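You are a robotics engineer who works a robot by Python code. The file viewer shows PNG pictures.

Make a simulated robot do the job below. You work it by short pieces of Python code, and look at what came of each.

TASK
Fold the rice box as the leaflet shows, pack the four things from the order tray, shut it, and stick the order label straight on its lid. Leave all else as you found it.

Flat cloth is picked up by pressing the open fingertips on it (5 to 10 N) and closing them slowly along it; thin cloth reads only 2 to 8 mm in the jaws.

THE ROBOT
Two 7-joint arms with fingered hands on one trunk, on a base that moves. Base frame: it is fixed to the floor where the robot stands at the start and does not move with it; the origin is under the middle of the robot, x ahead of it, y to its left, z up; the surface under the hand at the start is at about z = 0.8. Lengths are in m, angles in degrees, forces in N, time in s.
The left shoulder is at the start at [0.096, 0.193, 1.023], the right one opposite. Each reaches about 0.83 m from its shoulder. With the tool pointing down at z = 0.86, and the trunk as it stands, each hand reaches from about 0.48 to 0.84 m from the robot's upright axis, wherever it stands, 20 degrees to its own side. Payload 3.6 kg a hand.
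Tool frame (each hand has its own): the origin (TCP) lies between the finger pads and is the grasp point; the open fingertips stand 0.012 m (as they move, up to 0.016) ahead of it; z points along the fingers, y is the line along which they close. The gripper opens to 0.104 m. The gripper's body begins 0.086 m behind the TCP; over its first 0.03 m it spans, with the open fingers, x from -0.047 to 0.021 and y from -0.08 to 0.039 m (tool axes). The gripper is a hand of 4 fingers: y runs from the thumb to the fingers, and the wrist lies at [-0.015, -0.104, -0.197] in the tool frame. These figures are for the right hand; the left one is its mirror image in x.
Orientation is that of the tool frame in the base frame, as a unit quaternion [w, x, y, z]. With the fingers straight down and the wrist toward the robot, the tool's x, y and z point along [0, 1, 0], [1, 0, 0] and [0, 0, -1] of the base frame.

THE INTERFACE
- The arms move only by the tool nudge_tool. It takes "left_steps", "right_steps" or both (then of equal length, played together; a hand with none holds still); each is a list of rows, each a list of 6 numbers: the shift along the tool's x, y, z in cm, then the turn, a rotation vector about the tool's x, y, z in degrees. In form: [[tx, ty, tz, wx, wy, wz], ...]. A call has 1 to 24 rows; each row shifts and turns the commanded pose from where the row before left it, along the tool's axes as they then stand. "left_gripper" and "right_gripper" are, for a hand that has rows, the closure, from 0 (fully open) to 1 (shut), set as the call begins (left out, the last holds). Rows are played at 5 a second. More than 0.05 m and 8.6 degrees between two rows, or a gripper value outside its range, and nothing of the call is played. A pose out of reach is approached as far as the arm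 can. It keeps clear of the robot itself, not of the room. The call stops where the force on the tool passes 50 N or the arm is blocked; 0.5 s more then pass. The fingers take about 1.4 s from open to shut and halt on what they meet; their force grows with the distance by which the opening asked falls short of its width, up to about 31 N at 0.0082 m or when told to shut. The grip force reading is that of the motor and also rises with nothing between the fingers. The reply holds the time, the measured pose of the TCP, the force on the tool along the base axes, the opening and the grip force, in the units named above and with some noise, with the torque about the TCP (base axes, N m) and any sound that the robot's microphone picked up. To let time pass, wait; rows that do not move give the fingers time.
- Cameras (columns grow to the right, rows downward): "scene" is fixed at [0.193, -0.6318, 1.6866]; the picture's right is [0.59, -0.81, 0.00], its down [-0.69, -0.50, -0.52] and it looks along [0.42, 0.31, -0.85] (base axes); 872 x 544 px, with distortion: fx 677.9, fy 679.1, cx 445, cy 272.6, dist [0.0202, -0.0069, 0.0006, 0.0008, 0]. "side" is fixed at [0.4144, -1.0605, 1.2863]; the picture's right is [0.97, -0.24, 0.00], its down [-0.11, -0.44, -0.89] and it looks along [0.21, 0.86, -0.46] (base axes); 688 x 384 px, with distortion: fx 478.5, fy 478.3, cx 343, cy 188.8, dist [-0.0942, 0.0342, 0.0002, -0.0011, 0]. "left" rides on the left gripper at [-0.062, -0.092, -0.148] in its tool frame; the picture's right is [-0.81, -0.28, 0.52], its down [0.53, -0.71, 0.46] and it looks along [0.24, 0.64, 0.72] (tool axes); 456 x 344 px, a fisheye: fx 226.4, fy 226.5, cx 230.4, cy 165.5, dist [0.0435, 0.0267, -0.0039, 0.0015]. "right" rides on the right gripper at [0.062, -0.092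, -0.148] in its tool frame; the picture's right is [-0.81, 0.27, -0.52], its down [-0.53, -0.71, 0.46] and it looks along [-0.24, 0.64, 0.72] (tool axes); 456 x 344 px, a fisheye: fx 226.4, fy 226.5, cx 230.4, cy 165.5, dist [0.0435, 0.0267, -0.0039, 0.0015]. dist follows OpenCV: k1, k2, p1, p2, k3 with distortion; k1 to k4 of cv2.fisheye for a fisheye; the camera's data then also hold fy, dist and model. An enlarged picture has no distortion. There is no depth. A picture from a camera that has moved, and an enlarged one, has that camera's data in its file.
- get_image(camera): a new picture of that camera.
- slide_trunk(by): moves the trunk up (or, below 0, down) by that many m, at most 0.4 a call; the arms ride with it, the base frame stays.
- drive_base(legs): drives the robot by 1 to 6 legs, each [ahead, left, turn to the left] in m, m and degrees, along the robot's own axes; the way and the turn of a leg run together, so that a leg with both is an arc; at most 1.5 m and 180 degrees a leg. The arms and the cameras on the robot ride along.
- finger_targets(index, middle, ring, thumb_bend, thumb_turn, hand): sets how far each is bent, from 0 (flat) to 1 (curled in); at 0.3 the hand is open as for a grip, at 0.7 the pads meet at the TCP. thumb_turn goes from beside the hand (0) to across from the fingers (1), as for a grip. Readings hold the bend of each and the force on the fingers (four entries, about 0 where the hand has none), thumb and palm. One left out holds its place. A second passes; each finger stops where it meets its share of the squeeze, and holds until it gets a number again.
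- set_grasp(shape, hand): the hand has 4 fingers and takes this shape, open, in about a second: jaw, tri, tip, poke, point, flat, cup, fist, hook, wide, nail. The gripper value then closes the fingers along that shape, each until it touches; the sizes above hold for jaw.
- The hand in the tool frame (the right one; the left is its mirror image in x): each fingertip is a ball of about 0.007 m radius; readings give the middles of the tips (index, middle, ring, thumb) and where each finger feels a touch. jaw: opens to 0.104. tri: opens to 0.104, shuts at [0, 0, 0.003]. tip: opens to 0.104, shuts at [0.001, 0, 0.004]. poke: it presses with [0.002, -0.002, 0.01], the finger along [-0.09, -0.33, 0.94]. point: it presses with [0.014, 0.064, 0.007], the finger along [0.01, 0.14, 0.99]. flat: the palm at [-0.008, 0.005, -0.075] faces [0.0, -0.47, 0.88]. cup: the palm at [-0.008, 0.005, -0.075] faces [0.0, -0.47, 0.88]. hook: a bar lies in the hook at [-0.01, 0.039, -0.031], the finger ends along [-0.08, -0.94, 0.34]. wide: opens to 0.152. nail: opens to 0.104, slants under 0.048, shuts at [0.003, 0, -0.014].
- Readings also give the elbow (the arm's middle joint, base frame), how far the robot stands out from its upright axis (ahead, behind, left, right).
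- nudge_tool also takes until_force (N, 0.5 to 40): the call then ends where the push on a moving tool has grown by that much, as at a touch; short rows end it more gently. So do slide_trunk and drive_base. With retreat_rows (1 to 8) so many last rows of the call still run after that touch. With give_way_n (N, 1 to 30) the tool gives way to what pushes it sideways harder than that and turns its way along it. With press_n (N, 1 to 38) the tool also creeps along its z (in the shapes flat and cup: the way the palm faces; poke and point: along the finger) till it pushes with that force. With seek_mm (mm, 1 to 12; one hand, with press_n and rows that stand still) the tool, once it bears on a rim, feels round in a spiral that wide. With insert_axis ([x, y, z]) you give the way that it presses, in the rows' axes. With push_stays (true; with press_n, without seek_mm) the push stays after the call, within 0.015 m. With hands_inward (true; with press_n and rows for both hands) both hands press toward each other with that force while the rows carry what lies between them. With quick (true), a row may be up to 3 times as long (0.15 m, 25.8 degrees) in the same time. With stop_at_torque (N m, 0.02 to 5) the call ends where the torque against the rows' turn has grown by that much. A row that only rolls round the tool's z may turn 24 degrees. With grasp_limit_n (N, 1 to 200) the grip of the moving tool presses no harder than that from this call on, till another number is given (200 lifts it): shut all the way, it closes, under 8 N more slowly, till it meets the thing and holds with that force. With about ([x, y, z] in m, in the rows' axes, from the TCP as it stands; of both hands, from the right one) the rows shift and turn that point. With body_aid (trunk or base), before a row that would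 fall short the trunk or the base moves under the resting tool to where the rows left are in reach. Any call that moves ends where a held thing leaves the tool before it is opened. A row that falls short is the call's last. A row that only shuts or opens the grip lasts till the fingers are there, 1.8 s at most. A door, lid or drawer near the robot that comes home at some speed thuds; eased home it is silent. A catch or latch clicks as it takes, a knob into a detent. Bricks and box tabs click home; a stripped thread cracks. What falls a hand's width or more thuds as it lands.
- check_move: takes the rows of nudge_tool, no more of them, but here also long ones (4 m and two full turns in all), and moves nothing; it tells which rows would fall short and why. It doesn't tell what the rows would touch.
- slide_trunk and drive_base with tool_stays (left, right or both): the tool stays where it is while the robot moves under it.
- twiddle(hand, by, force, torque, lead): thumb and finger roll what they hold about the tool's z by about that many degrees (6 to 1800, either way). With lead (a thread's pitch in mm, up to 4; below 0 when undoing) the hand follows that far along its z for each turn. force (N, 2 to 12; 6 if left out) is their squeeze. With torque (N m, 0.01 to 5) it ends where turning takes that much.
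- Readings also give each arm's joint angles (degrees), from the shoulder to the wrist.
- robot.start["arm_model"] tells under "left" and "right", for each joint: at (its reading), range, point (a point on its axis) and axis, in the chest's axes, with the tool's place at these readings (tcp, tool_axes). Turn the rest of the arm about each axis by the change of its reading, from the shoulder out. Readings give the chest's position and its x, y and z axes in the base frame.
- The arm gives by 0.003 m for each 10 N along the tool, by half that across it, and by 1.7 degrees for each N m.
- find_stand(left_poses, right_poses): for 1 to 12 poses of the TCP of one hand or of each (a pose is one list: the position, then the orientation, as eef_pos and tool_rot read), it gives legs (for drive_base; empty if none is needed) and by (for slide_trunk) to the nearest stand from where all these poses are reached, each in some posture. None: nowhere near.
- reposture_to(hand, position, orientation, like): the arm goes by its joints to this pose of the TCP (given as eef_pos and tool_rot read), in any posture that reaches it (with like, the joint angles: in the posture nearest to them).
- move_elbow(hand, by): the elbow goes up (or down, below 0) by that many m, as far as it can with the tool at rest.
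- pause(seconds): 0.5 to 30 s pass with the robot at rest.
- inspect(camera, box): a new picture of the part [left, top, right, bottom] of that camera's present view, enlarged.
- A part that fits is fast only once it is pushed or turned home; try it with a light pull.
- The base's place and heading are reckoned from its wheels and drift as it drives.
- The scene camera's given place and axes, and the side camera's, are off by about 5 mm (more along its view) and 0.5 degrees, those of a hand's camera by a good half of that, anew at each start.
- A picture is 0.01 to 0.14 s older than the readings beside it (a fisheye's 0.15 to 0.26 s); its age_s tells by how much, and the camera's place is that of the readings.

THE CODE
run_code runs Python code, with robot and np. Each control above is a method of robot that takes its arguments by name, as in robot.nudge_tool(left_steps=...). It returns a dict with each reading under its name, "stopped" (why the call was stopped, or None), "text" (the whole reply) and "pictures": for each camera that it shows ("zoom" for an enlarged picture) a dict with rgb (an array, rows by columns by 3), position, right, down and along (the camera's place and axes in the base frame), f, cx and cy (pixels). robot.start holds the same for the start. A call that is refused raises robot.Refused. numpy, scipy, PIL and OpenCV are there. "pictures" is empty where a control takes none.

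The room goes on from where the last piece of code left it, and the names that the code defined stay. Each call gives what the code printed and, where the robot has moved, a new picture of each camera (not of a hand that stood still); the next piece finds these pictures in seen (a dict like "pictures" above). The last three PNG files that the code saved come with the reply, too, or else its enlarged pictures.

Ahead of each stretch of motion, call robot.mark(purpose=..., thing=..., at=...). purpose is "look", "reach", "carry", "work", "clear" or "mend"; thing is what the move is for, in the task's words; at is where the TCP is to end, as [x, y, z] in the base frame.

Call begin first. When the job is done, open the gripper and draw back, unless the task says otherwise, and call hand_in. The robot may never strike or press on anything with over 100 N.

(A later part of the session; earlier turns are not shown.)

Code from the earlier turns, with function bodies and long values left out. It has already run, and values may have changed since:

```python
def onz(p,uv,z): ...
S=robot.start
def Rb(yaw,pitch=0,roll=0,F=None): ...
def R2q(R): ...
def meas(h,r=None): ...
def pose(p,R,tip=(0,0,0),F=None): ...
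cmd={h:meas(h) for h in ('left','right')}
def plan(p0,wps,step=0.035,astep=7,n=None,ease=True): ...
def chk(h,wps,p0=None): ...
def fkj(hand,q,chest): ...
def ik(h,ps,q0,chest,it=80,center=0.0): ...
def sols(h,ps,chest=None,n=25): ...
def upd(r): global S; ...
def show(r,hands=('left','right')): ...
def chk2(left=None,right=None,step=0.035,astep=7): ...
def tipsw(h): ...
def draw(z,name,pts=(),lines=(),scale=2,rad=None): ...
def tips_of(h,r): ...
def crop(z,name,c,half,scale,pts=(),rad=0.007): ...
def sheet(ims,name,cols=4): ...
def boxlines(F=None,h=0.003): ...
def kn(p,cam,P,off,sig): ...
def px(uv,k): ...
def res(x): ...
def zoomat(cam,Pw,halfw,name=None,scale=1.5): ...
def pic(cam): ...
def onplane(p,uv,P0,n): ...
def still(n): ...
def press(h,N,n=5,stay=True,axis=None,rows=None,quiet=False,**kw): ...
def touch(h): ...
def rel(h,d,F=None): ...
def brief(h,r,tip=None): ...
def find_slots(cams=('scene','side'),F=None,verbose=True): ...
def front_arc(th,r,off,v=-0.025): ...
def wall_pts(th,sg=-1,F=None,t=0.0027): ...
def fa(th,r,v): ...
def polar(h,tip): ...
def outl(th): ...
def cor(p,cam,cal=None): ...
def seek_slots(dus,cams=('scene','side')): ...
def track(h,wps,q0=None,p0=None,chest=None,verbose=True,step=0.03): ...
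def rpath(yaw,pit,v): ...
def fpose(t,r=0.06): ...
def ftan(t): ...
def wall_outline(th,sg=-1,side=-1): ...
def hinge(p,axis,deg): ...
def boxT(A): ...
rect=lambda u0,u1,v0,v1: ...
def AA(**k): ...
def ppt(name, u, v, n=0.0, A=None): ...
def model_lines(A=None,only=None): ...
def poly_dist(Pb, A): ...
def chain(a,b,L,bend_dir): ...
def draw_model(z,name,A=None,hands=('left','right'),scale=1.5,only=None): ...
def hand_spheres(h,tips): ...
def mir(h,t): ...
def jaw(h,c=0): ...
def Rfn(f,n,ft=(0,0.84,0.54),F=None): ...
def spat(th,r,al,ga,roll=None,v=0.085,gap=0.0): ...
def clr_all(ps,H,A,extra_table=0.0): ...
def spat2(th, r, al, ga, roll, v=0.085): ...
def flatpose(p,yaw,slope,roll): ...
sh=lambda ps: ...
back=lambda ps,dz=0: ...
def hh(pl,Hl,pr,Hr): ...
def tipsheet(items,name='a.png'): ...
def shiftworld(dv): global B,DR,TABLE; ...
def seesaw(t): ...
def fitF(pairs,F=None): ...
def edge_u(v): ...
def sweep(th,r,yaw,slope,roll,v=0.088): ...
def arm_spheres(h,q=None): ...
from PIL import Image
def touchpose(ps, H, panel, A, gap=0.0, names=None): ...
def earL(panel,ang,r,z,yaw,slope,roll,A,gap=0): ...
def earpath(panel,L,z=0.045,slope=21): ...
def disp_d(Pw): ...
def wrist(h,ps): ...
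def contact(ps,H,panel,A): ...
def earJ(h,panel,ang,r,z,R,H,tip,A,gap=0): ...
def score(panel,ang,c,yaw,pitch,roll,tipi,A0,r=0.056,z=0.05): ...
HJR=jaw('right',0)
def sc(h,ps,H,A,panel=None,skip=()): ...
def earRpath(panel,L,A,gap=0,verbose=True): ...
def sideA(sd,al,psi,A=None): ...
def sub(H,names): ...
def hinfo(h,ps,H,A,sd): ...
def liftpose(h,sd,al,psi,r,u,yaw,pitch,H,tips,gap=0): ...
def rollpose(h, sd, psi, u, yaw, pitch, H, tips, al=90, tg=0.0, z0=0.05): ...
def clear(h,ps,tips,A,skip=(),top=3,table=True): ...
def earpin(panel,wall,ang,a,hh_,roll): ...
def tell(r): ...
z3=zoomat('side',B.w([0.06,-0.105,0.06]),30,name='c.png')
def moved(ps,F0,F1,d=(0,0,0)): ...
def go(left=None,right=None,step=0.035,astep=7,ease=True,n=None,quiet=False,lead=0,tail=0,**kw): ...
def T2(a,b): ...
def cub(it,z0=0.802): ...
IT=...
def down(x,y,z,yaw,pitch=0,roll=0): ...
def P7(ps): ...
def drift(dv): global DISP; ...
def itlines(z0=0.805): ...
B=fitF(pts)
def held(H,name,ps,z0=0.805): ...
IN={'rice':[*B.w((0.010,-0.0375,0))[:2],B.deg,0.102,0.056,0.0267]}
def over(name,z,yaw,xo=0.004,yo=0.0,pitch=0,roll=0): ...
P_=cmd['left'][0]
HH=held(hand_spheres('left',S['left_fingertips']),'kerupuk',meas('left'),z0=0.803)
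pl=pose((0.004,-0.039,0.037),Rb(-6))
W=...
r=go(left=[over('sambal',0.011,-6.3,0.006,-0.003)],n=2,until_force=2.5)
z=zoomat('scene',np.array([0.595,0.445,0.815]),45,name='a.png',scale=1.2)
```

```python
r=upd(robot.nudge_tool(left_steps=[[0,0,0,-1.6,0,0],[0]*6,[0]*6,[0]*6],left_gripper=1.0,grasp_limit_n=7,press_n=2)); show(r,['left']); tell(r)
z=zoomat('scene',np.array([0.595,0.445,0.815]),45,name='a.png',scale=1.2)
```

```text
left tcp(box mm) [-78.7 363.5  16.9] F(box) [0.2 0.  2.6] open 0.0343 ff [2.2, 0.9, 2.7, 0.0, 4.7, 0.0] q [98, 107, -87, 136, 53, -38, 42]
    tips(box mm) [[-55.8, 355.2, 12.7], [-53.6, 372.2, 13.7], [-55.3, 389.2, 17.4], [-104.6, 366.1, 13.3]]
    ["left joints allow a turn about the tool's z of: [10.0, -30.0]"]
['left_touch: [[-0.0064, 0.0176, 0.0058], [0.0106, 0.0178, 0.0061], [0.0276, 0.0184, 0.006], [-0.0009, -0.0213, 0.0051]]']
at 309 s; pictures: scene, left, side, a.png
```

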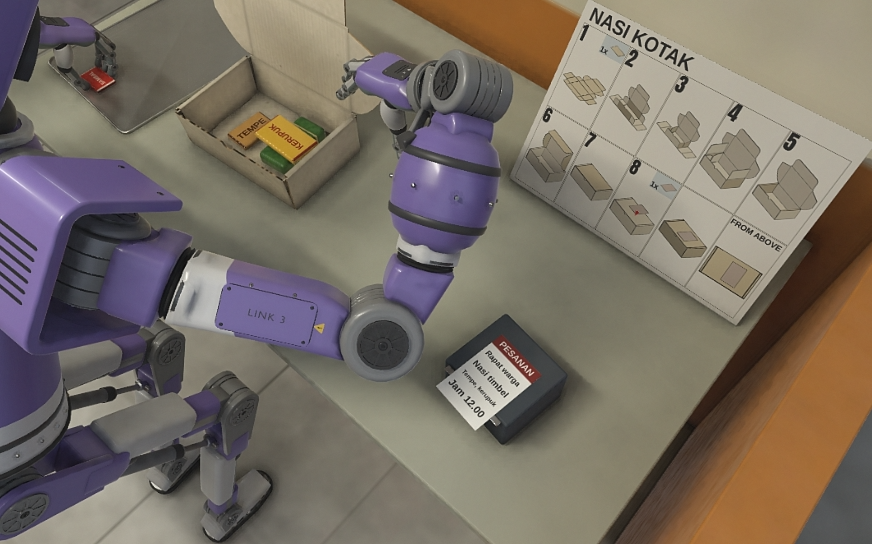

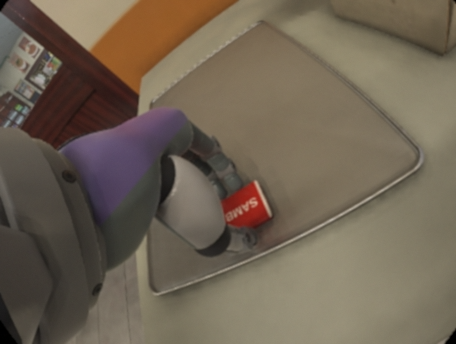

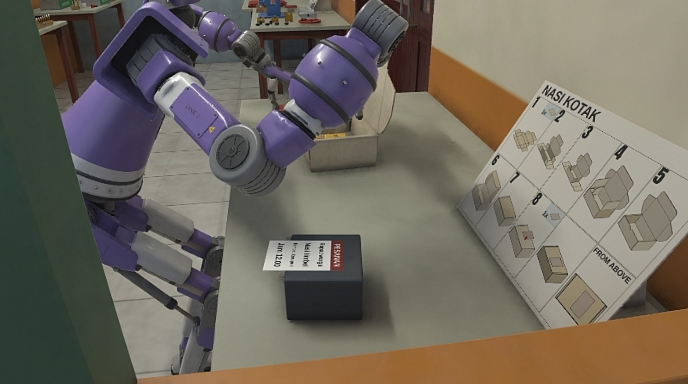

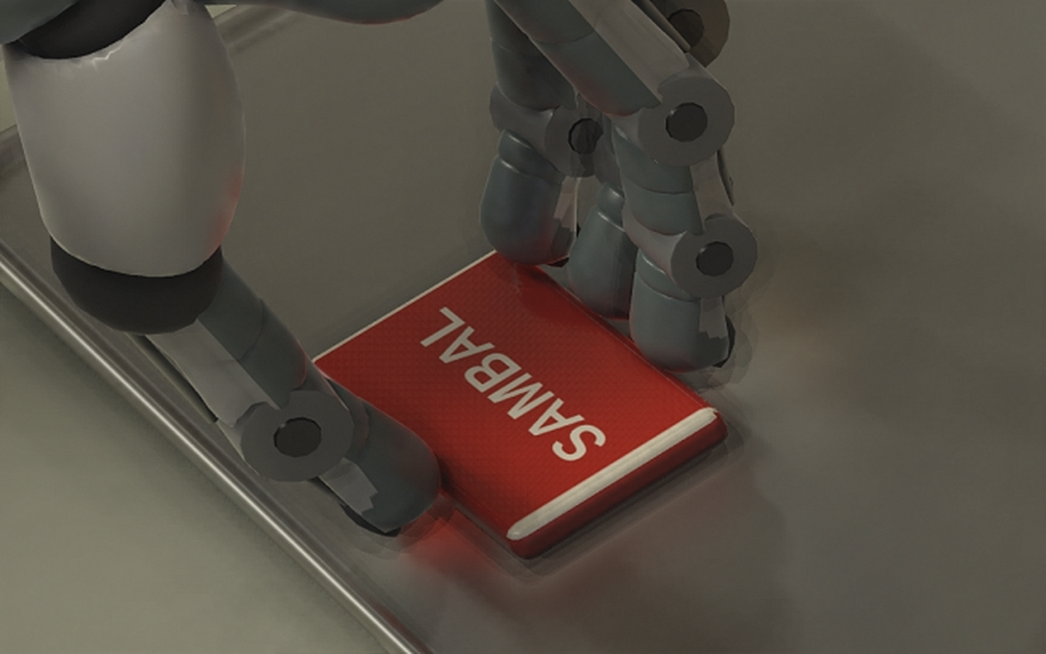

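```python
print(S['left_bend'])
r=upd(robot.finger_targets(ring=0.45,hand='left')); show(r,['left']); tell(r); print(S['left_bend'])
z=zoomat('scene',np.array([0.595,0.445,0.815]),45,name='a.png',scale=1.2)
```

```text
[0.57, 0.57, 0.61, 0.56, 1.0]
left tcp(box mm) [-78.7 363.4  16.8] F(box) [ 0.8 -0.6  2.4] open 0.0344 ff [2.9, 1.8, 0.0, 0.0, 4.6, 0.0] q [98, 107, -87, 136, 53, -38, 42]
    tips(box mm) [[-55.8, 355.1, 12.6], [-54.2, 371.8, 12.9], [-47.7, 387.1, 16.2], [-104.6, 366.0, 13.2]]
['left_touch: [[-0.0055, 0.0188, 0.0057], [0.0111, 0.0178, 0.0064], -, [0.0, -0.0211, 0.0058]]']
[0.58, 0.58, 0.54, 0.56, 1.0]
at 310 s; pictures: scene, side, a.png
```

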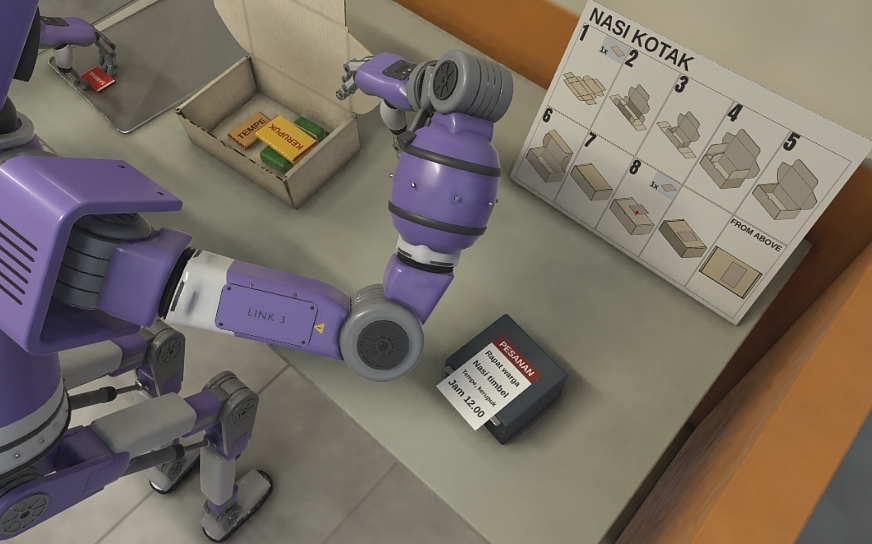

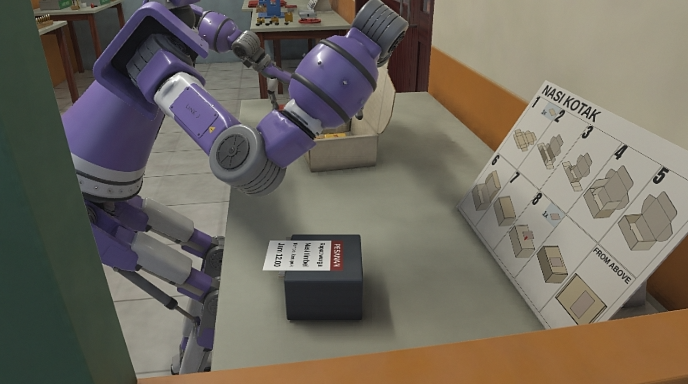

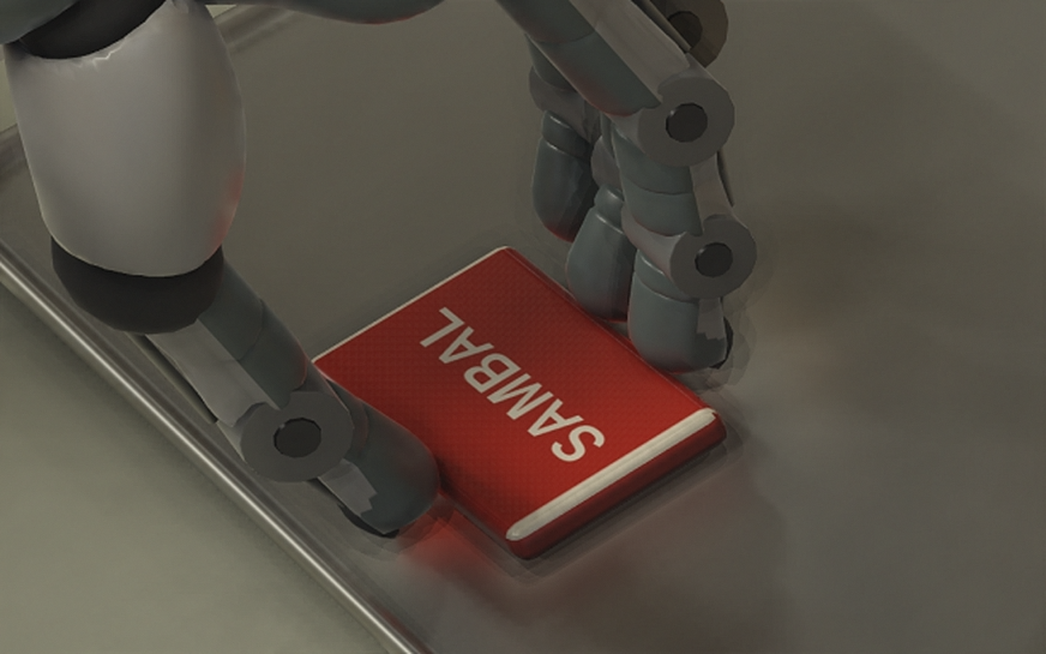

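```python
cmd['left']=meas('left'); P_=cmd['left'][0]
robot.mark(purpose='carry',thing='sambal sachet',at=[float(x) for x in B.w((0.0,0.05,0.027))])
r=go(left=[(P_+[0,0,0.016],cmd['left'][1])],n=3); tell(r)
z=zoomat('scene',np.array([0.595,0.445,0.825]),45,name='a.png',scale=1.2)
```

```text
left tcp(box mm) [-78.6 362.3  31.5] F(box) [-0.1  0.3  0.5] open 0.0297 ff [1.0, 1.5, 0.1, 0.0, 2.0, 0.0] q [98, 108, -84, 137, 58, -40, 39]
    tips(box mm) [[-58.4, 353.9, 27.5], [-54.1, 370.7, 27.6], [-42.1, 386.0, 31.4], [-102.0, 364.6, 29.4]]
    ["left joints allow a turn about the tool's z of: [210.0, -20.0]"]
['left_touch: [[-0.0083, 0.0206, 0.0107], [0.013, 0.0212, 0.0111], -, [0.0002, -0.0188, 0.0047]]']
at 311 s; pictures: scene, left, side, a.png
```

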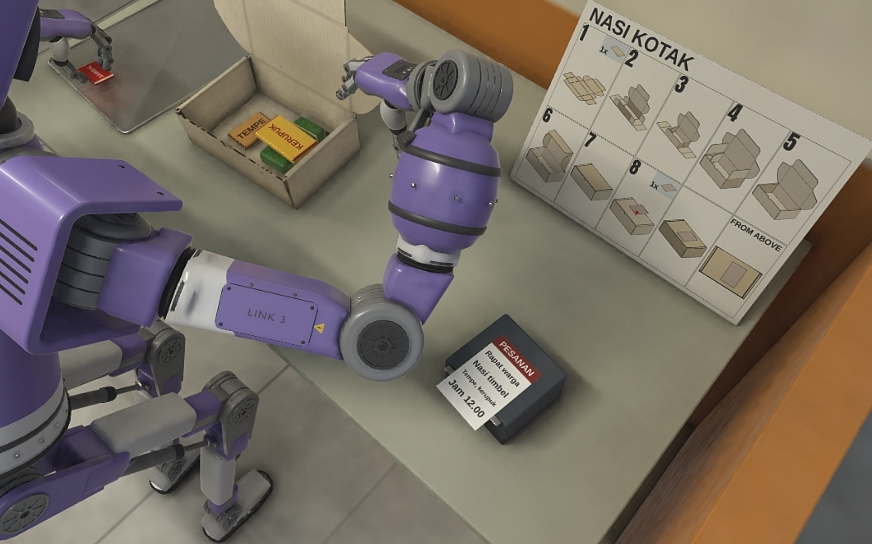

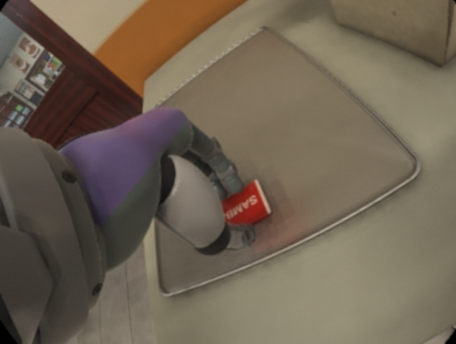

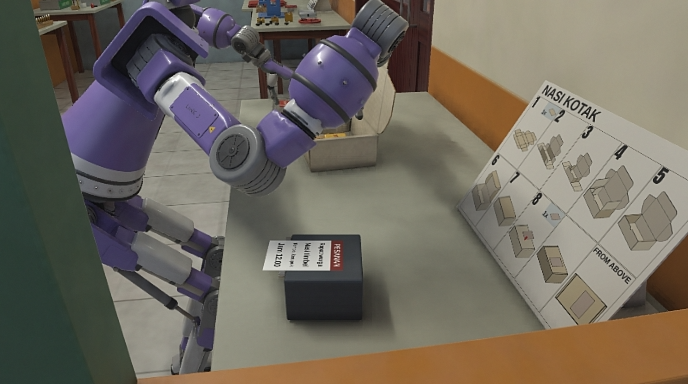

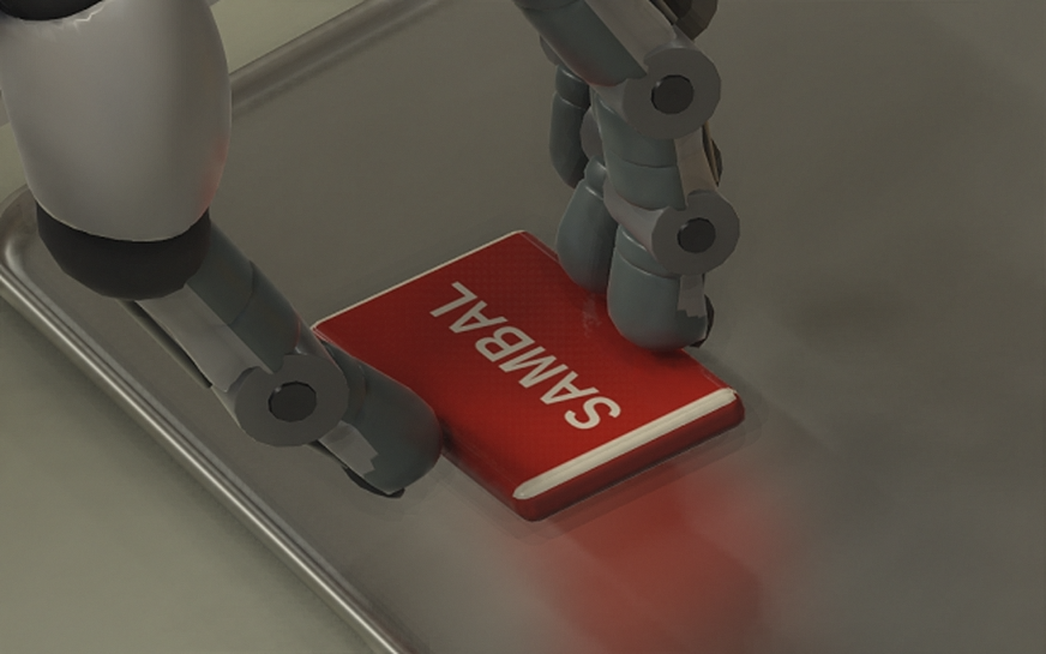

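```python
import inspect as _ins
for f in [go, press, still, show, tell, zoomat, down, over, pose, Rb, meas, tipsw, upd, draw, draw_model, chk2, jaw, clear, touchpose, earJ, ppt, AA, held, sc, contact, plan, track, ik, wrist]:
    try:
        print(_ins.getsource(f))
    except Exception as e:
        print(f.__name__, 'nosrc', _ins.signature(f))
```

```text
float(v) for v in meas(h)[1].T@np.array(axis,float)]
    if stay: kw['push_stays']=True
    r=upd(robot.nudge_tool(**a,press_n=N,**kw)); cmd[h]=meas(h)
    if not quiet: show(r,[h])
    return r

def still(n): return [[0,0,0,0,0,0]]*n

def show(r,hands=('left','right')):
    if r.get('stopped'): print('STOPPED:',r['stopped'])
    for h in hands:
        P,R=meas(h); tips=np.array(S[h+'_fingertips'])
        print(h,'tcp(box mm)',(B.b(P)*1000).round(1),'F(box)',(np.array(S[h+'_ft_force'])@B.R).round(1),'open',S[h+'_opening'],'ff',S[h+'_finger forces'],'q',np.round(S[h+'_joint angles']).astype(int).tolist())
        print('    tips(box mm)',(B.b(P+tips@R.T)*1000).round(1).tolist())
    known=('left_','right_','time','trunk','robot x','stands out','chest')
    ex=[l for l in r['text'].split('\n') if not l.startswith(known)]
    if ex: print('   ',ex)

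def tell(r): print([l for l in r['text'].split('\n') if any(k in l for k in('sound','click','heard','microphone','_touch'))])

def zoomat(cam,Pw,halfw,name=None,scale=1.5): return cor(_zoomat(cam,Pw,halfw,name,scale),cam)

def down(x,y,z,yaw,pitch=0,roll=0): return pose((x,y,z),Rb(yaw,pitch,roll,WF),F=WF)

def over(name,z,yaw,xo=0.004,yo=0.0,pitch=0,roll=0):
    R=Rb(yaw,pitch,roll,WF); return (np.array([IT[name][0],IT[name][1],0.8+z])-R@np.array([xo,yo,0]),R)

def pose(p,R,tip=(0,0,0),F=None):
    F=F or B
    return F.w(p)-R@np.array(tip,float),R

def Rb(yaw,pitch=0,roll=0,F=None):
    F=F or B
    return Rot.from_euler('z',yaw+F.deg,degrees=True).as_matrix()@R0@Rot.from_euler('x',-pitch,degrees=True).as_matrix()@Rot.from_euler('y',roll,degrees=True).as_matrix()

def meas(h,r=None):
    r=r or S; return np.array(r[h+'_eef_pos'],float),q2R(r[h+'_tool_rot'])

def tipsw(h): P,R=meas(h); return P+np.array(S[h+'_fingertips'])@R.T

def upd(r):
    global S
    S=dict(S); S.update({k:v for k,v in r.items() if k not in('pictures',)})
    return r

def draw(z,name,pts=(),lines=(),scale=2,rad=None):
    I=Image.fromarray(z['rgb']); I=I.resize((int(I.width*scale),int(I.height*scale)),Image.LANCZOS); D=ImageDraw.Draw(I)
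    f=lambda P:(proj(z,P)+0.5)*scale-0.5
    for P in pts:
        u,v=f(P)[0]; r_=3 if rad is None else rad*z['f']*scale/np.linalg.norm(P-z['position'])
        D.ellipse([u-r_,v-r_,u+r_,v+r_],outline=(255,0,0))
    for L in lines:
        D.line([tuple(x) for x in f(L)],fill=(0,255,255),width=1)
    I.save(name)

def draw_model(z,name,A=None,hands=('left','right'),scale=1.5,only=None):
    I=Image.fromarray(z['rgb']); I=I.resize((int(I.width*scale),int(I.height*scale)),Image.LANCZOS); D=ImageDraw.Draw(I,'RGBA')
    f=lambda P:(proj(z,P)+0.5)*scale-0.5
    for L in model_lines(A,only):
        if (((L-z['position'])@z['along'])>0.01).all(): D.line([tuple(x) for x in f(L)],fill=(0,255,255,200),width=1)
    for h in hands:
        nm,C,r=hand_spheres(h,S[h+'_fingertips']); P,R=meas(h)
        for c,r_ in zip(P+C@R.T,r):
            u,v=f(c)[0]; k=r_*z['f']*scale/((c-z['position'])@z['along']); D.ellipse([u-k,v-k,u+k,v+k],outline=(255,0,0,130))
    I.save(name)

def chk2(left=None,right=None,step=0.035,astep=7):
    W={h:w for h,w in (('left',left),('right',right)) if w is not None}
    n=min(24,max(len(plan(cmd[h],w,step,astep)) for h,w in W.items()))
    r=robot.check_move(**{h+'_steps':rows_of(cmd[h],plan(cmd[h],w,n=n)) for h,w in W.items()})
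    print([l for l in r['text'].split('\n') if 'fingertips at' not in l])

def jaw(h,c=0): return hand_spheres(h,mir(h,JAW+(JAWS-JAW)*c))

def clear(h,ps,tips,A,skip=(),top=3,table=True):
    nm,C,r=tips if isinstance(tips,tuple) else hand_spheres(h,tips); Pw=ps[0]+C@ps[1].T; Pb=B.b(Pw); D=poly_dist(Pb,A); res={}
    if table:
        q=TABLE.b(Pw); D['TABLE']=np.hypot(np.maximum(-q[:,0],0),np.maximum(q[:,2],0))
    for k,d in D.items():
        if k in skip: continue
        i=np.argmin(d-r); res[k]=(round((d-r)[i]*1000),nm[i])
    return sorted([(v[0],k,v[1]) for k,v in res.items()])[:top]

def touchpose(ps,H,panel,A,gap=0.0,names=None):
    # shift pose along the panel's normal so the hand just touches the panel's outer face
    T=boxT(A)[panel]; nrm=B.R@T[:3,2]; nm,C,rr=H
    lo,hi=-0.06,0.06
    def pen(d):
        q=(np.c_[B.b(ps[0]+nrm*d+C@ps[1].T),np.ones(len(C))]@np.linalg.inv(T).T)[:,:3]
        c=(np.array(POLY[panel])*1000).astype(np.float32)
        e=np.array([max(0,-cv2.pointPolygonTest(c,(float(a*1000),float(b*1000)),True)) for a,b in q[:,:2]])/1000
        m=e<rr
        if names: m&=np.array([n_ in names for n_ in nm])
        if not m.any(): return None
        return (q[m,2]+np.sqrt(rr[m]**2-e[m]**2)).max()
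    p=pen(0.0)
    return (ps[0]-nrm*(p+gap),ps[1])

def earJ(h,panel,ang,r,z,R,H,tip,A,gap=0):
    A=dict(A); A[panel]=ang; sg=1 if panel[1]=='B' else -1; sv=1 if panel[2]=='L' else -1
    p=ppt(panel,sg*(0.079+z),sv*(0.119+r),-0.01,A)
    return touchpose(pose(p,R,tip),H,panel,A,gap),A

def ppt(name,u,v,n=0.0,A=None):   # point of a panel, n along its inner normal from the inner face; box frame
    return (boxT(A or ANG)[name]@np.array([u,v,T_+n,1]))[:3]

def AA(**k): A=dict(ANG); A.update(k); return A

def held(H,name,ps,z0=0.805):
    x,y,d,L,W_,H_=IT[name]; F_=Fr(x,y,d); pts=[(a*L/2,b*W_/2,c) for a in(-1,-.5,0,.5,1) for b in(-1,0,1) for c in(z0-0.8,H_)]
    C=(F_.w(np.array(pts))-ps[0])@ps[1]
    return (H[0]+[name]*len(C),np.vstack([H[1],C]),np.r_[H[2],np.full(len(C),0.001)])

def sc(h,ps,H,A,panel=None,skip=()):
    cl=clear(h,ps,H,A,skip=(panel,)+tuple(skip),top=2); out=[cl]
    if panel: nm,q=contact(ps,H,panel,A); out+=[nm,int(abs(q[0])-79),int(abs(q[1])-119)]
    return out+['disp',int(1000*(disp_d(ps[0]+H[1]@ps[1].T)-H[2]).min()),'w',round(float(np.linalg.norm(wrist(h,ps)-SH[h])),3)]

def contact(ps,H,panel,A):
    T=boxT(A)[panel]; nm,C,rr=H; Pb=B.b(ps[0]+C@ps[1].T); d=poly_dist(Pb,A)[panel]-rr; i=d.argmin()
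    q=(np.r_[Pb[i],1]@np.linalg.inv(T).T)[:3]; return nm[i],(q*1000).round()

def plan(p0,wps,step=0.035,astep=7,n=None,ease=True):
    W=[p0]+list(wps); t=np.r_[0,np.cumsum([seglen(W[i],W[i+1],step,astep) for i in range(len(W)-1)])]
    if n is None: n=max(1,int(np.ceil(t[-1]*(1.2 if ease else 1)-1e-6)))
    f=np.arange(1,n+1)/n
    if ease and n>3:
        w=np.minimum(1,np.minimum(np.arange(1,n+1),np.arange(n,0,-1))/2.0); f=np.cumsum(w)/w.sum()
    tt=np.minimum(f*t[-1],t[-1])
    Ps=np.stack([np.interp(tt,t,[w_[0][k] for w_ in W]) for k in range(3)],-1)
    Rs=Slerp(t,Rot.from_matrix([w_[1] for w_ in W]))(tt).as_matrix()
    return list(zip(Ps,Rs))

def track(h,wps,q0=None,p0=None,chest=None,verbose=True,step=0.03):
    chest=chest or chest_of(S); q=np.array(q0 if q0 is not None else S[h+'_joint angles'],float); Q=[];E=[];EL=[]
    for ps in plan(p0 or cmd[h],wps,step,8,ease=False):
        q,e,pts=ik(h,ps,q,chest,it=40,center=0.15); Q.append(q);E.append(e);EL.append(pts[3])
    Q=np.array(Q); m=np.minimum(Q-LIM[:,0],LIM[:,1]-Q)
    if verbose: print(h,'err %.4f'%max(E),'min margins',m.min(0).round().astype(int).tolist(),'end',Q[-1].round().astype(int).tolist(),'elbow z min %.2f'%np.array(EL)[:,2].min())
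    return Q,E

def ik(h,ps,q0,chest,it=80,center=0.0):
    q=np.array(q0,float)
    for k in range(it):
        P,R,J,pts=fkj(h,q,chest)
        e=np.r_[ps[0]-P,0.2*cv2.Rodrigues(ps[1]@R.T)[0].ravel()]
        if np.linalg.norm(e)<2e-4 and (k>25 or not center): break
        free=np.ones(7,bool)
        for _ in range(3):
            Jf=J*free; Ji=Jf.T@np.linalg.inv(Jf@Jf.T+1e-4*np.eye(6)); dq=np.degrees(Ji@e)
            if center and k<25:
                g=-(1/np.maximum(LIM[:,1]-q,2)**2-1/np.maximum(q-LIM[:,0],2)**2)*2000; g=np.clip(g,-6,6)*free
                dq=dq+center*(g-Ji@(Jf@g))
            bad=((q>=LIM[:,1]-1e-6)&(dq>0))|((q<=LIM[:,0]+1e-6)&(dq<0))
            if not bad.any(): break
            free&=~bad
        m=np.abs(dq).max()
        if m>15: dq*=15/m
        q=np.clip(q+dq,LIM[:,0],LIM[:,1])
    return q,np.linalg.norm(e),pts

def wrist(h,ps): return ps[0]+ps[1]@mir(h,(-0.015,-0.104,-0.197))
at 311 s; pictures: none, as the robot has not moved
```

```python
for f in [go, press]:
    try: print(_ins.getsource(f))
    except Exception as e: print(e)
show({'text':''})
P,R=meas('left'); print(P,R.round(3)); print(cmd['left'][0]); print(IT)
z=zoomat('scene',P,0.09,'a.png',1.5)
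z2=zoomat('left',P,0.07,'b.png',2)
z3=robot.get_image(camera='scene')
Image.fromarray(z3['pictures']['scene']['rgb']).save('c.png')
```

```text
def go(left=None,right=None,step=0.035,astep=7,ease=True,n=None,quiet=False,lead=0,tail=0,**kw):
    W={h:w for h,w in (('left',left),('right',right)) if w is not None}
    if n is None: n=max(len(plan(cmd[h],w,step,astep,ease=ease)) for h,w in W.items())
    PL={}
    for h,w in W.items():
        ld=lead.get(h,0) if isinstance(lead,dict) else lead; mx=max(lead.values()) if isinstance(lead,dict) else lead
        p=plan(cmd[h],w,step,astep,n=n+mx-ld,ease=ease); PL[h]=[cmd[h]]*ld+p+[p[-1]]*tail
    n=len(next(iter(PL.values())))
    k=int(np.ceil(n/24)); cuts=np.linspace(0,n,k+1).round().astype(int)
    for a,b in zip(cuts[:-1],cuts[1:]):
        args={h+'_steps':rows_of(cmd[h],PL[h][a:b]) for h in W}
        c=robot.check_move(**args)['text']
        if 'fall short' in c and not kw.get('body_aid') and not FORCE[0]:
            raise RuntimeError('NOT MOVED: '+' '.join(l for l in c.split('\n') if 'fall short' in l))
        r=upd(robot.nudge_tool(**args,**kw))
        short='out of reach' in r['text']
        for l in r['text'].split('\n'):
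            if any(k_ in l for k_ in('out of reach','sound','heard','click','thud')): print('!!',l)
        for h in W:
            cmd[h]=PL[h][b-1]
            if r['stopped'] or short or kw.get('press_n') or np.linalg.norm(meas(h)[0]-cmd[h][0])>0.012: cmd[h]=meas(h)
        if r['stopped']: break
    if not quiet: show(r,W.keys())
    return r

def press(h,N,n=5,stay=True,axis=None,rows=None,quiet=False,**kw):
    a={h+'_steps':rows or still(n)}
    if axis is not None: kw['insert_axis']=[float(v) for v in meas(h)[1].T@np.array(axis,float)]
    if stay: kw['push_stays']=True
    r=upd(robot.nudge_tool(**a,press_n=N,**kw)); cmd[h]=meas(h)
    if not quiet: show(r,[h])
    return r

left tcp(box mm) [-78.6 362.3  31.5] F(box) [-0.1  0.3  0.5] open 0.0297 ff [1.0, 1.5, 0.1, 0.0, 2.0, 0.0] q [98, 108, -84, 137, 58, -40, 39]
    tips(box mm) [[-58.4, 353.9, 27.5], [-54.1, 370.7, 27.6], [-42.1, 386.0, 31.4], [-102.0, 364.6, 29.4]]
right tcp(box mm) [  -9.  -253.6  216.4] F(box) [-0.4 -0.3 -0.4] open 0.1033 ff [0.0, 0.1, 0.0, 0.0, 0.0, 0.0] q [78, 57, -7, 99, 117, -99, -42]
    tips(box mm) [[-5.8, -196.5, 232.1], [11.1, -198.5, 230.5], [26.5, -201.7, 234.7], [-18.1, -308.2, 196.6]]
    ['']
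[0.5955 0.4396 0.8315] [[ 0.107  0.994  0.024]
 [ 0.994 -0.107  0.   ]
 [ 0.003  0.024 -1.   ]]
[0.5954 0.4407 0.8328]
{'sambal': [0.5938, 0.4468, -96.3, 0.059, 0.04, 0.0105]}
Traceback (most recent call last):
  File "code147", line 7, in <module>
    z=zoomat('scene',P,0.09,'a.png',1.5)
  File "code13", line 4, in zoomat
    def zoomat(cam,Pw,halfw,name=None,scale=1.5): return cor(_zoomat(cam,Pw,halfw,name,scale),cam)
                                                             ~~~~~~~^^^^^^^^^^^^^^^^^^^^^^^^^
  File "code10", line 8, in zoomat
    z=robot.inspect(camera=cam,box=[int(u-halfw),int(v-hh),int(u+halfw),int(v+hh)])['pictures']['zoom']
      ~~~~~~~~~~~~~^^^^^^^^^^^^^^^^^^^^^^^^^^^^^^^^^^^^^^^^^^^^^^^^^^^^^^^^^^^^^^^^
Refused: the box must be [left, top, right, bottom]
at 311 s; pictures: none, as the robot has not moved
```

```python
z=zoomat('scene',P,60,'a.png',1.3)
z2=zoomat('left',P,110,'b.png',1.5)
z3=robot.get_image(camera='scene')
Image.fromarray(z3['pictures']['scene']['rgb']).save('c.png')
```

```text
at 311 s; pictures: a.png, b.png, c.png
```

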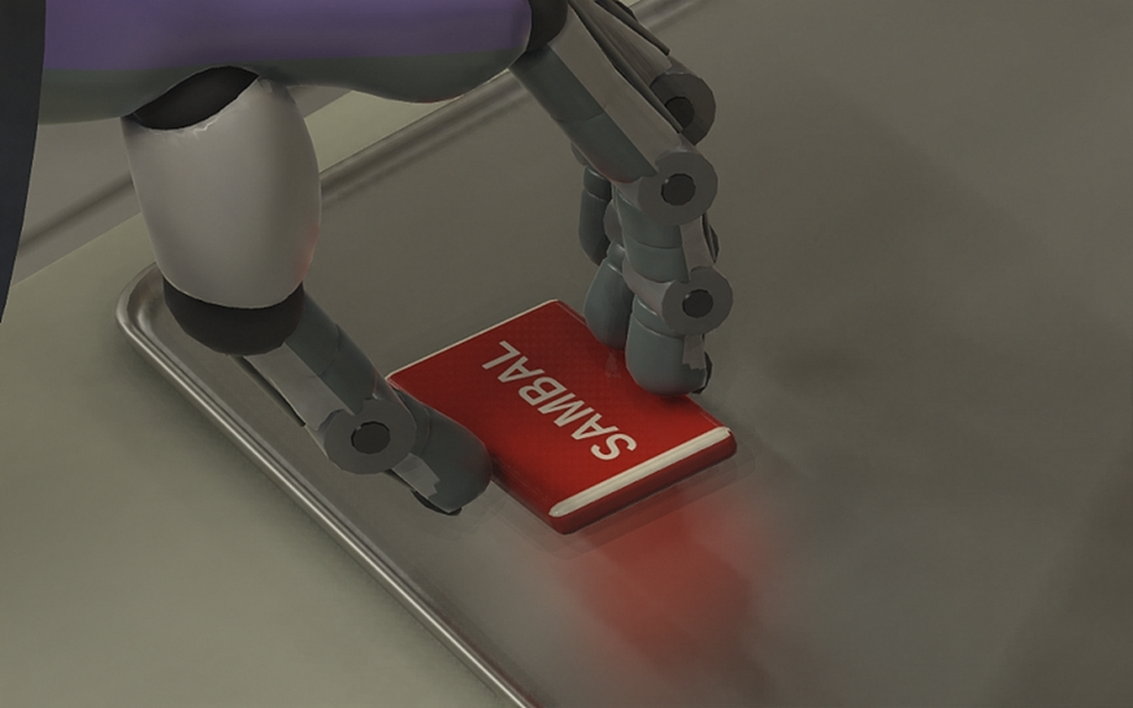

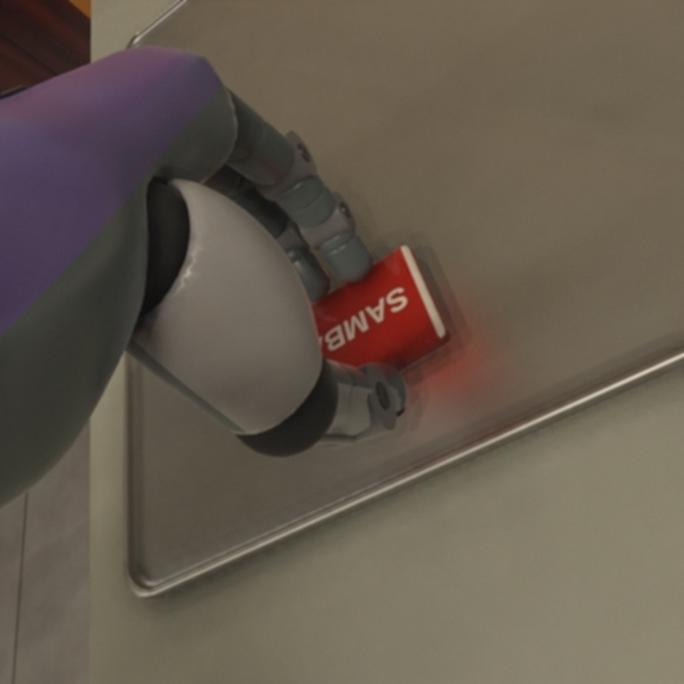

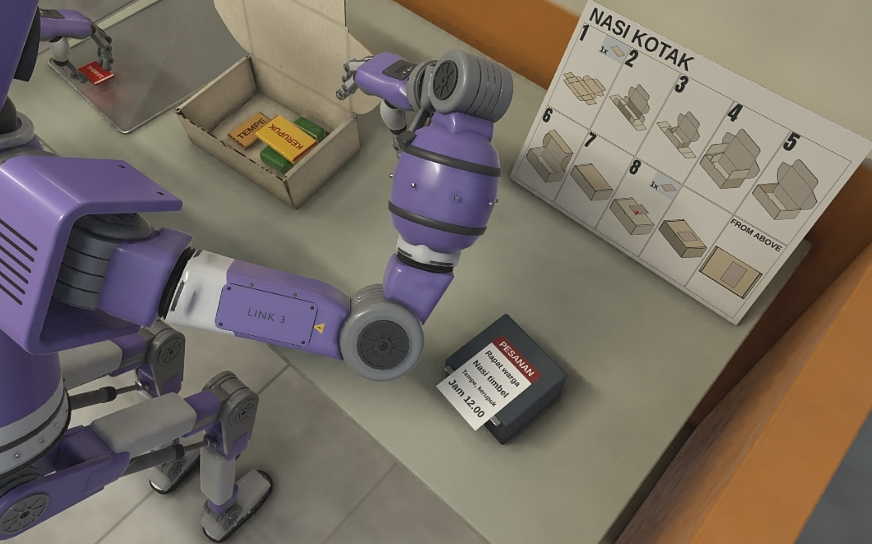

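```python
cmd['left']=meas('left'); P,R=cmd['left']
robot.mark(purpose='mend',thing='sambal sachet',at=[float(v) for v in P+[0,0,-0.007]])
r=go(left=[(P+[0,0,-0.007],R)],n=2,tail=1)
P1=cmd['left'][0]
r=go(left=[(P1+[0,0,0.018],R)],n=2,lead=3,left_gripper=0.5)
r=upd(robot.set_grasp(shape='nail',hand='left')); show(r,['left']); print(S['left_fingertips'])
z=zoomat('scene',P,60,'a.png',1.3)
z2=zoomat('left',P,110,'b.png',1.5)
```

```text
left tcp(box mm) [-79.1 361.5  23.9] F(box) [ 0.1  0.1 -0.1] open 0.0297 ff [0.8, 1.5, 0.0, 0.1, 2.0, 0.1] q [98, 107, -85, 137, 56, -39, 40]
    tips(box mm) [[-58.9, 353.1, 19.9], [-54.6, 369.9, 20.0], [-42.2, 384.7, 23.5], [-102.5, 363.8, 21.8]]
    ["left joints allow a turn about the tool's z of: [10.0, -30.0]"]
left tcp(box mm) [-78.  362.6  43.7] F(box) [ 0.7 -0.2 -0.4] open 0.0525 ff [0.1, 0.0, 0.0, 0.0, 0.1, 0.0] q [98, 108, -81, 138, 61, -41, 38]
    tips(box mm) [[-45.6, 352.8, 40.8], [-43.1, 369.7, 41.0], [-42.1, 386.2, 45.0], [-112.1, 365.9, 39.6]]
    ["left joints allow a turn about the tool's z of: [210.0, -20.0]"]
left tcp(box mm) [-78.4 362.1  43.4] F(box) [ 0.3  0.2 -0.3] open 0.0904 ff [0.0, 0.0, 0.1, 0.0, 0.1, 0.1] q [98, 109, -81, 138, 60, -41, 38]
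    tips(box mm) [[-19.8, 355.0, 43.1], [-82.6, 371.4, 86.4], [-83.9, 387.5, 96.2], [-137.1, 367.9, 40.3]]
[[-0.0008, 0.059, 0.0017], [0.0089, -0.0041, -0.0431], [0.0248, -0.0069, -0.0529], [-0.0005, -0.059, 0.0017]]
at 317 s; pictures: scene, left, side, a.png, b.png
```

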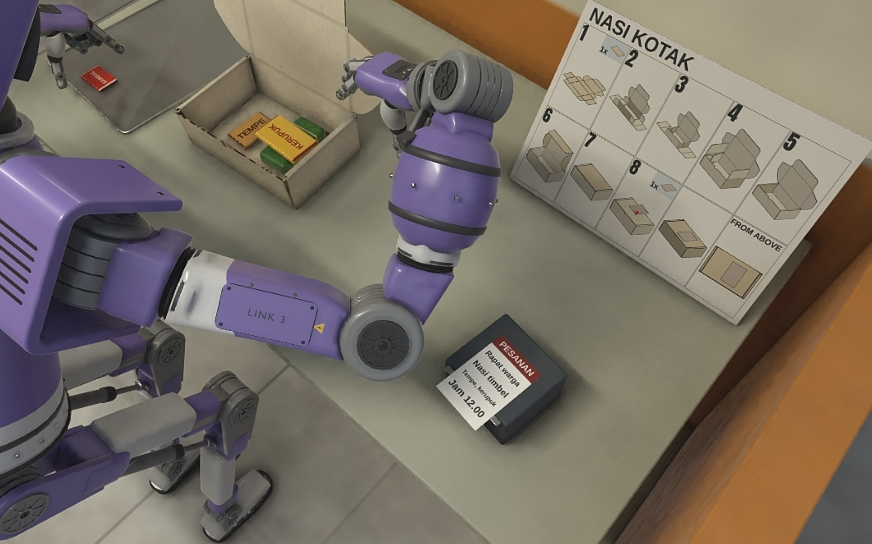

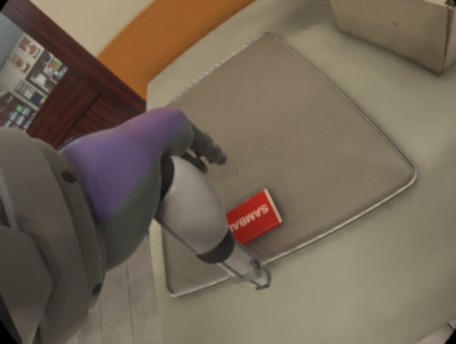

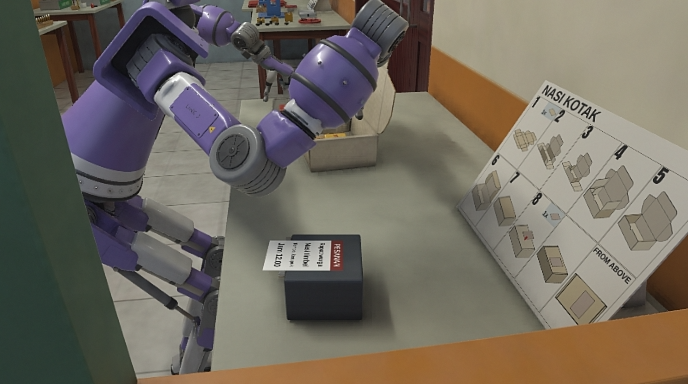

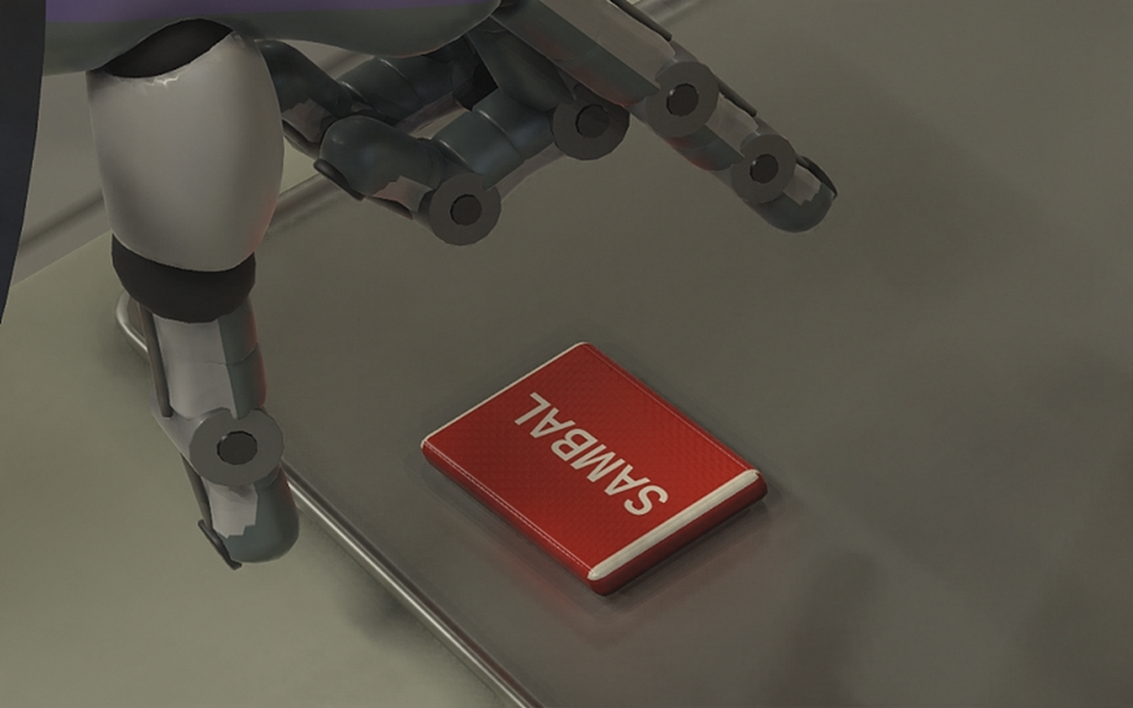

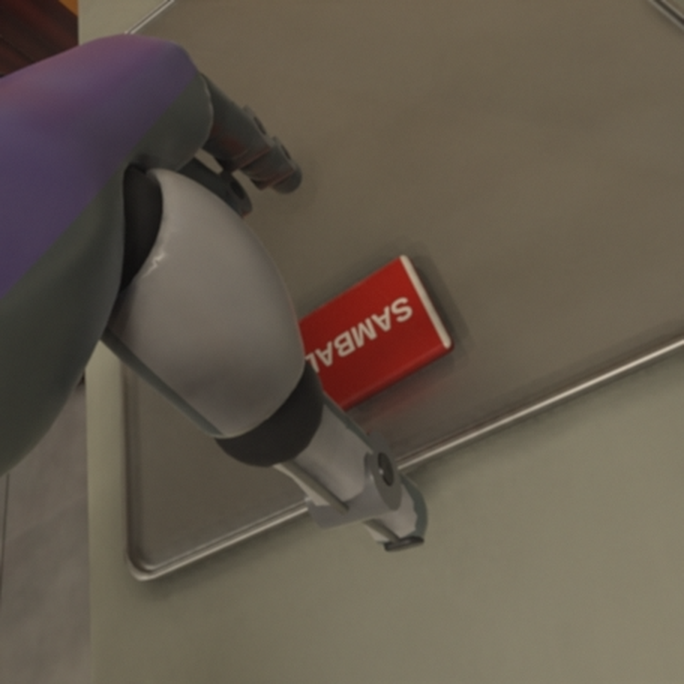

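```python
cs=[(584,341),(419,444),(592,582),(762,472)]
Q=np.array([onz(z,(np.array(c)+0.5)/1.3-0.5,0.8100) for c in cs]).reshape(4,3); print(Q.round(4),Q.mean(0))
for i in range(4): d=Q[(i+1)%4]-Q[i]; print(np.linalg.norm(d).round(4),np.degrees(np.arctan2(d[1],d[0])).round(1))
draw(z,'a.png',pts=list(tipsw('left')),rad=0.007,scale=1.3)
cs2=[(403,255),(452,346)]
print([onz(z2,(np.array(c)+0.5)/1.5-0.5,0.8100) for c in cs2])
draw(z2,'b.png',pts=list(tipsw('left')),lines=[np.vstack([Q,Q[:1]])],rad=0.007,scale=1.5)
```

```text
[[0.6168 0.4741 0.81  ]
 [0.5787 0.4764 0.81  ]
 [0.5742 0.4184 0.81  ]
 [0.6134 0.4162 0.81  ]] [0.59578537 0.44627162 0.81      ]
0.0381 176.5
0.0582 -94.5
0.0393 -3.3
0.058 86.7
[array([0.61519199, 0.41618506, 0.81      ]), array([0.57677742, 0.41836579, 0.81      ])]
at 317 s; pictures: a.png, b.png
```

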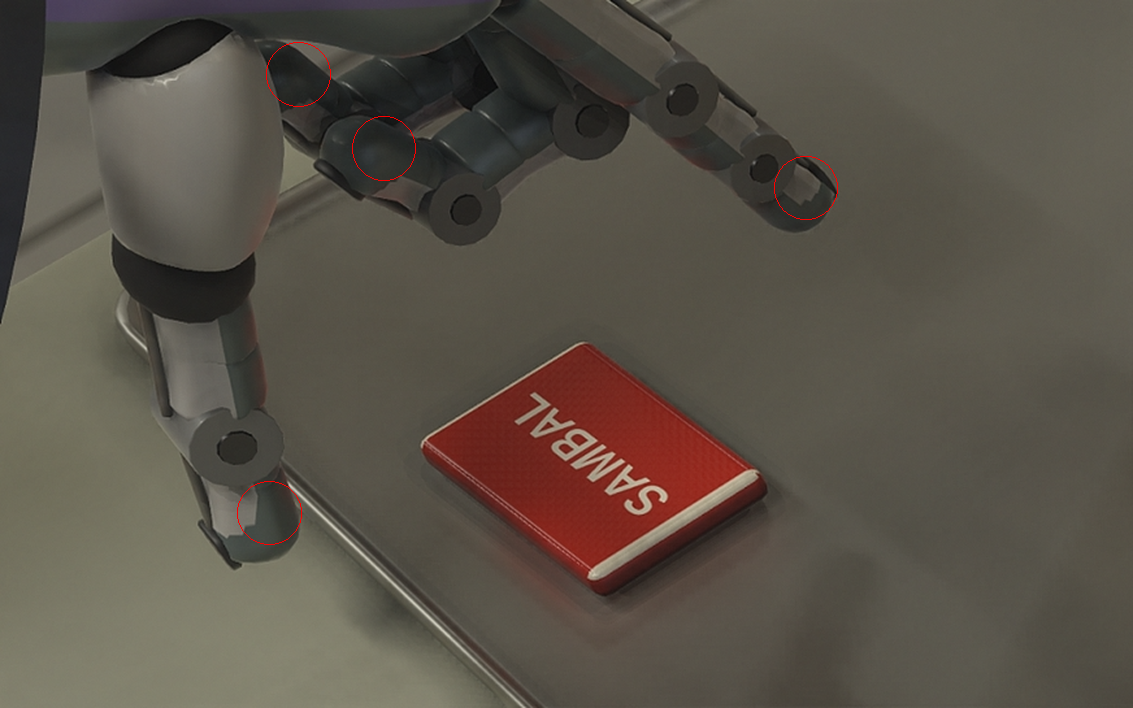

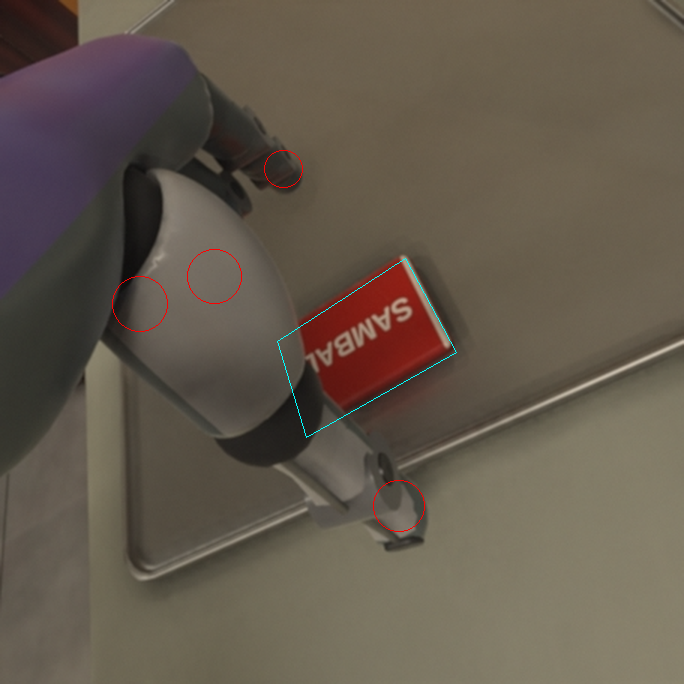

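```python
IT['sambal']=[0.5965,0.4463,-94,0.058,0.039,0.0105]
cmd['left']=meas('left')
ps=down(0.5965,0.4463,0.034,-4)
robot.mark(purpose='mend',thing='sambal sachet',at=[0.5965,0.4463,0.815])
r=go(left=[ps],n=3,tail=1,left_gripper=0.53,grasp_limit_n=5); print(S['left_fingertips'])
z=zoomat('scene',ps[0],60,'a.png',1.3); draw(z,'a.png',pts=list(tipsw('left')),rad=0.007,scale=1.3)
z2=zoomat('left',ps[0],110,'b.png',1.5)
```

```text
left tcp(box mm) [-78.1 369.2  34.2] F(box) [ 0.4  0.1 -0.5] open 0.0519 ff [0.0, 0.0, 0.0, 0.0, 0.0, 0.0] q [98, 108, -82, 136, 60, -41, 39]
    tips(box mm) [[-46.8, 366.8, 43.6], [-81.7, 379.0, 82.5], [-83.7, 394.8, 89.8], [-109.8, 371.0, 47.4]]
    ["left joints allow a turn about the tool's z of: [210.0, -120.0]"]
[[-0.0001, 0.0314, -0.0093], [0.0094, -0.0042, -0.0483], [0.0251, -0.0073, -0.0557], [-0.0005, -0.0317, -0.0133]]
at 318 s; pictures: scene, left, side, a.png, b.png
```

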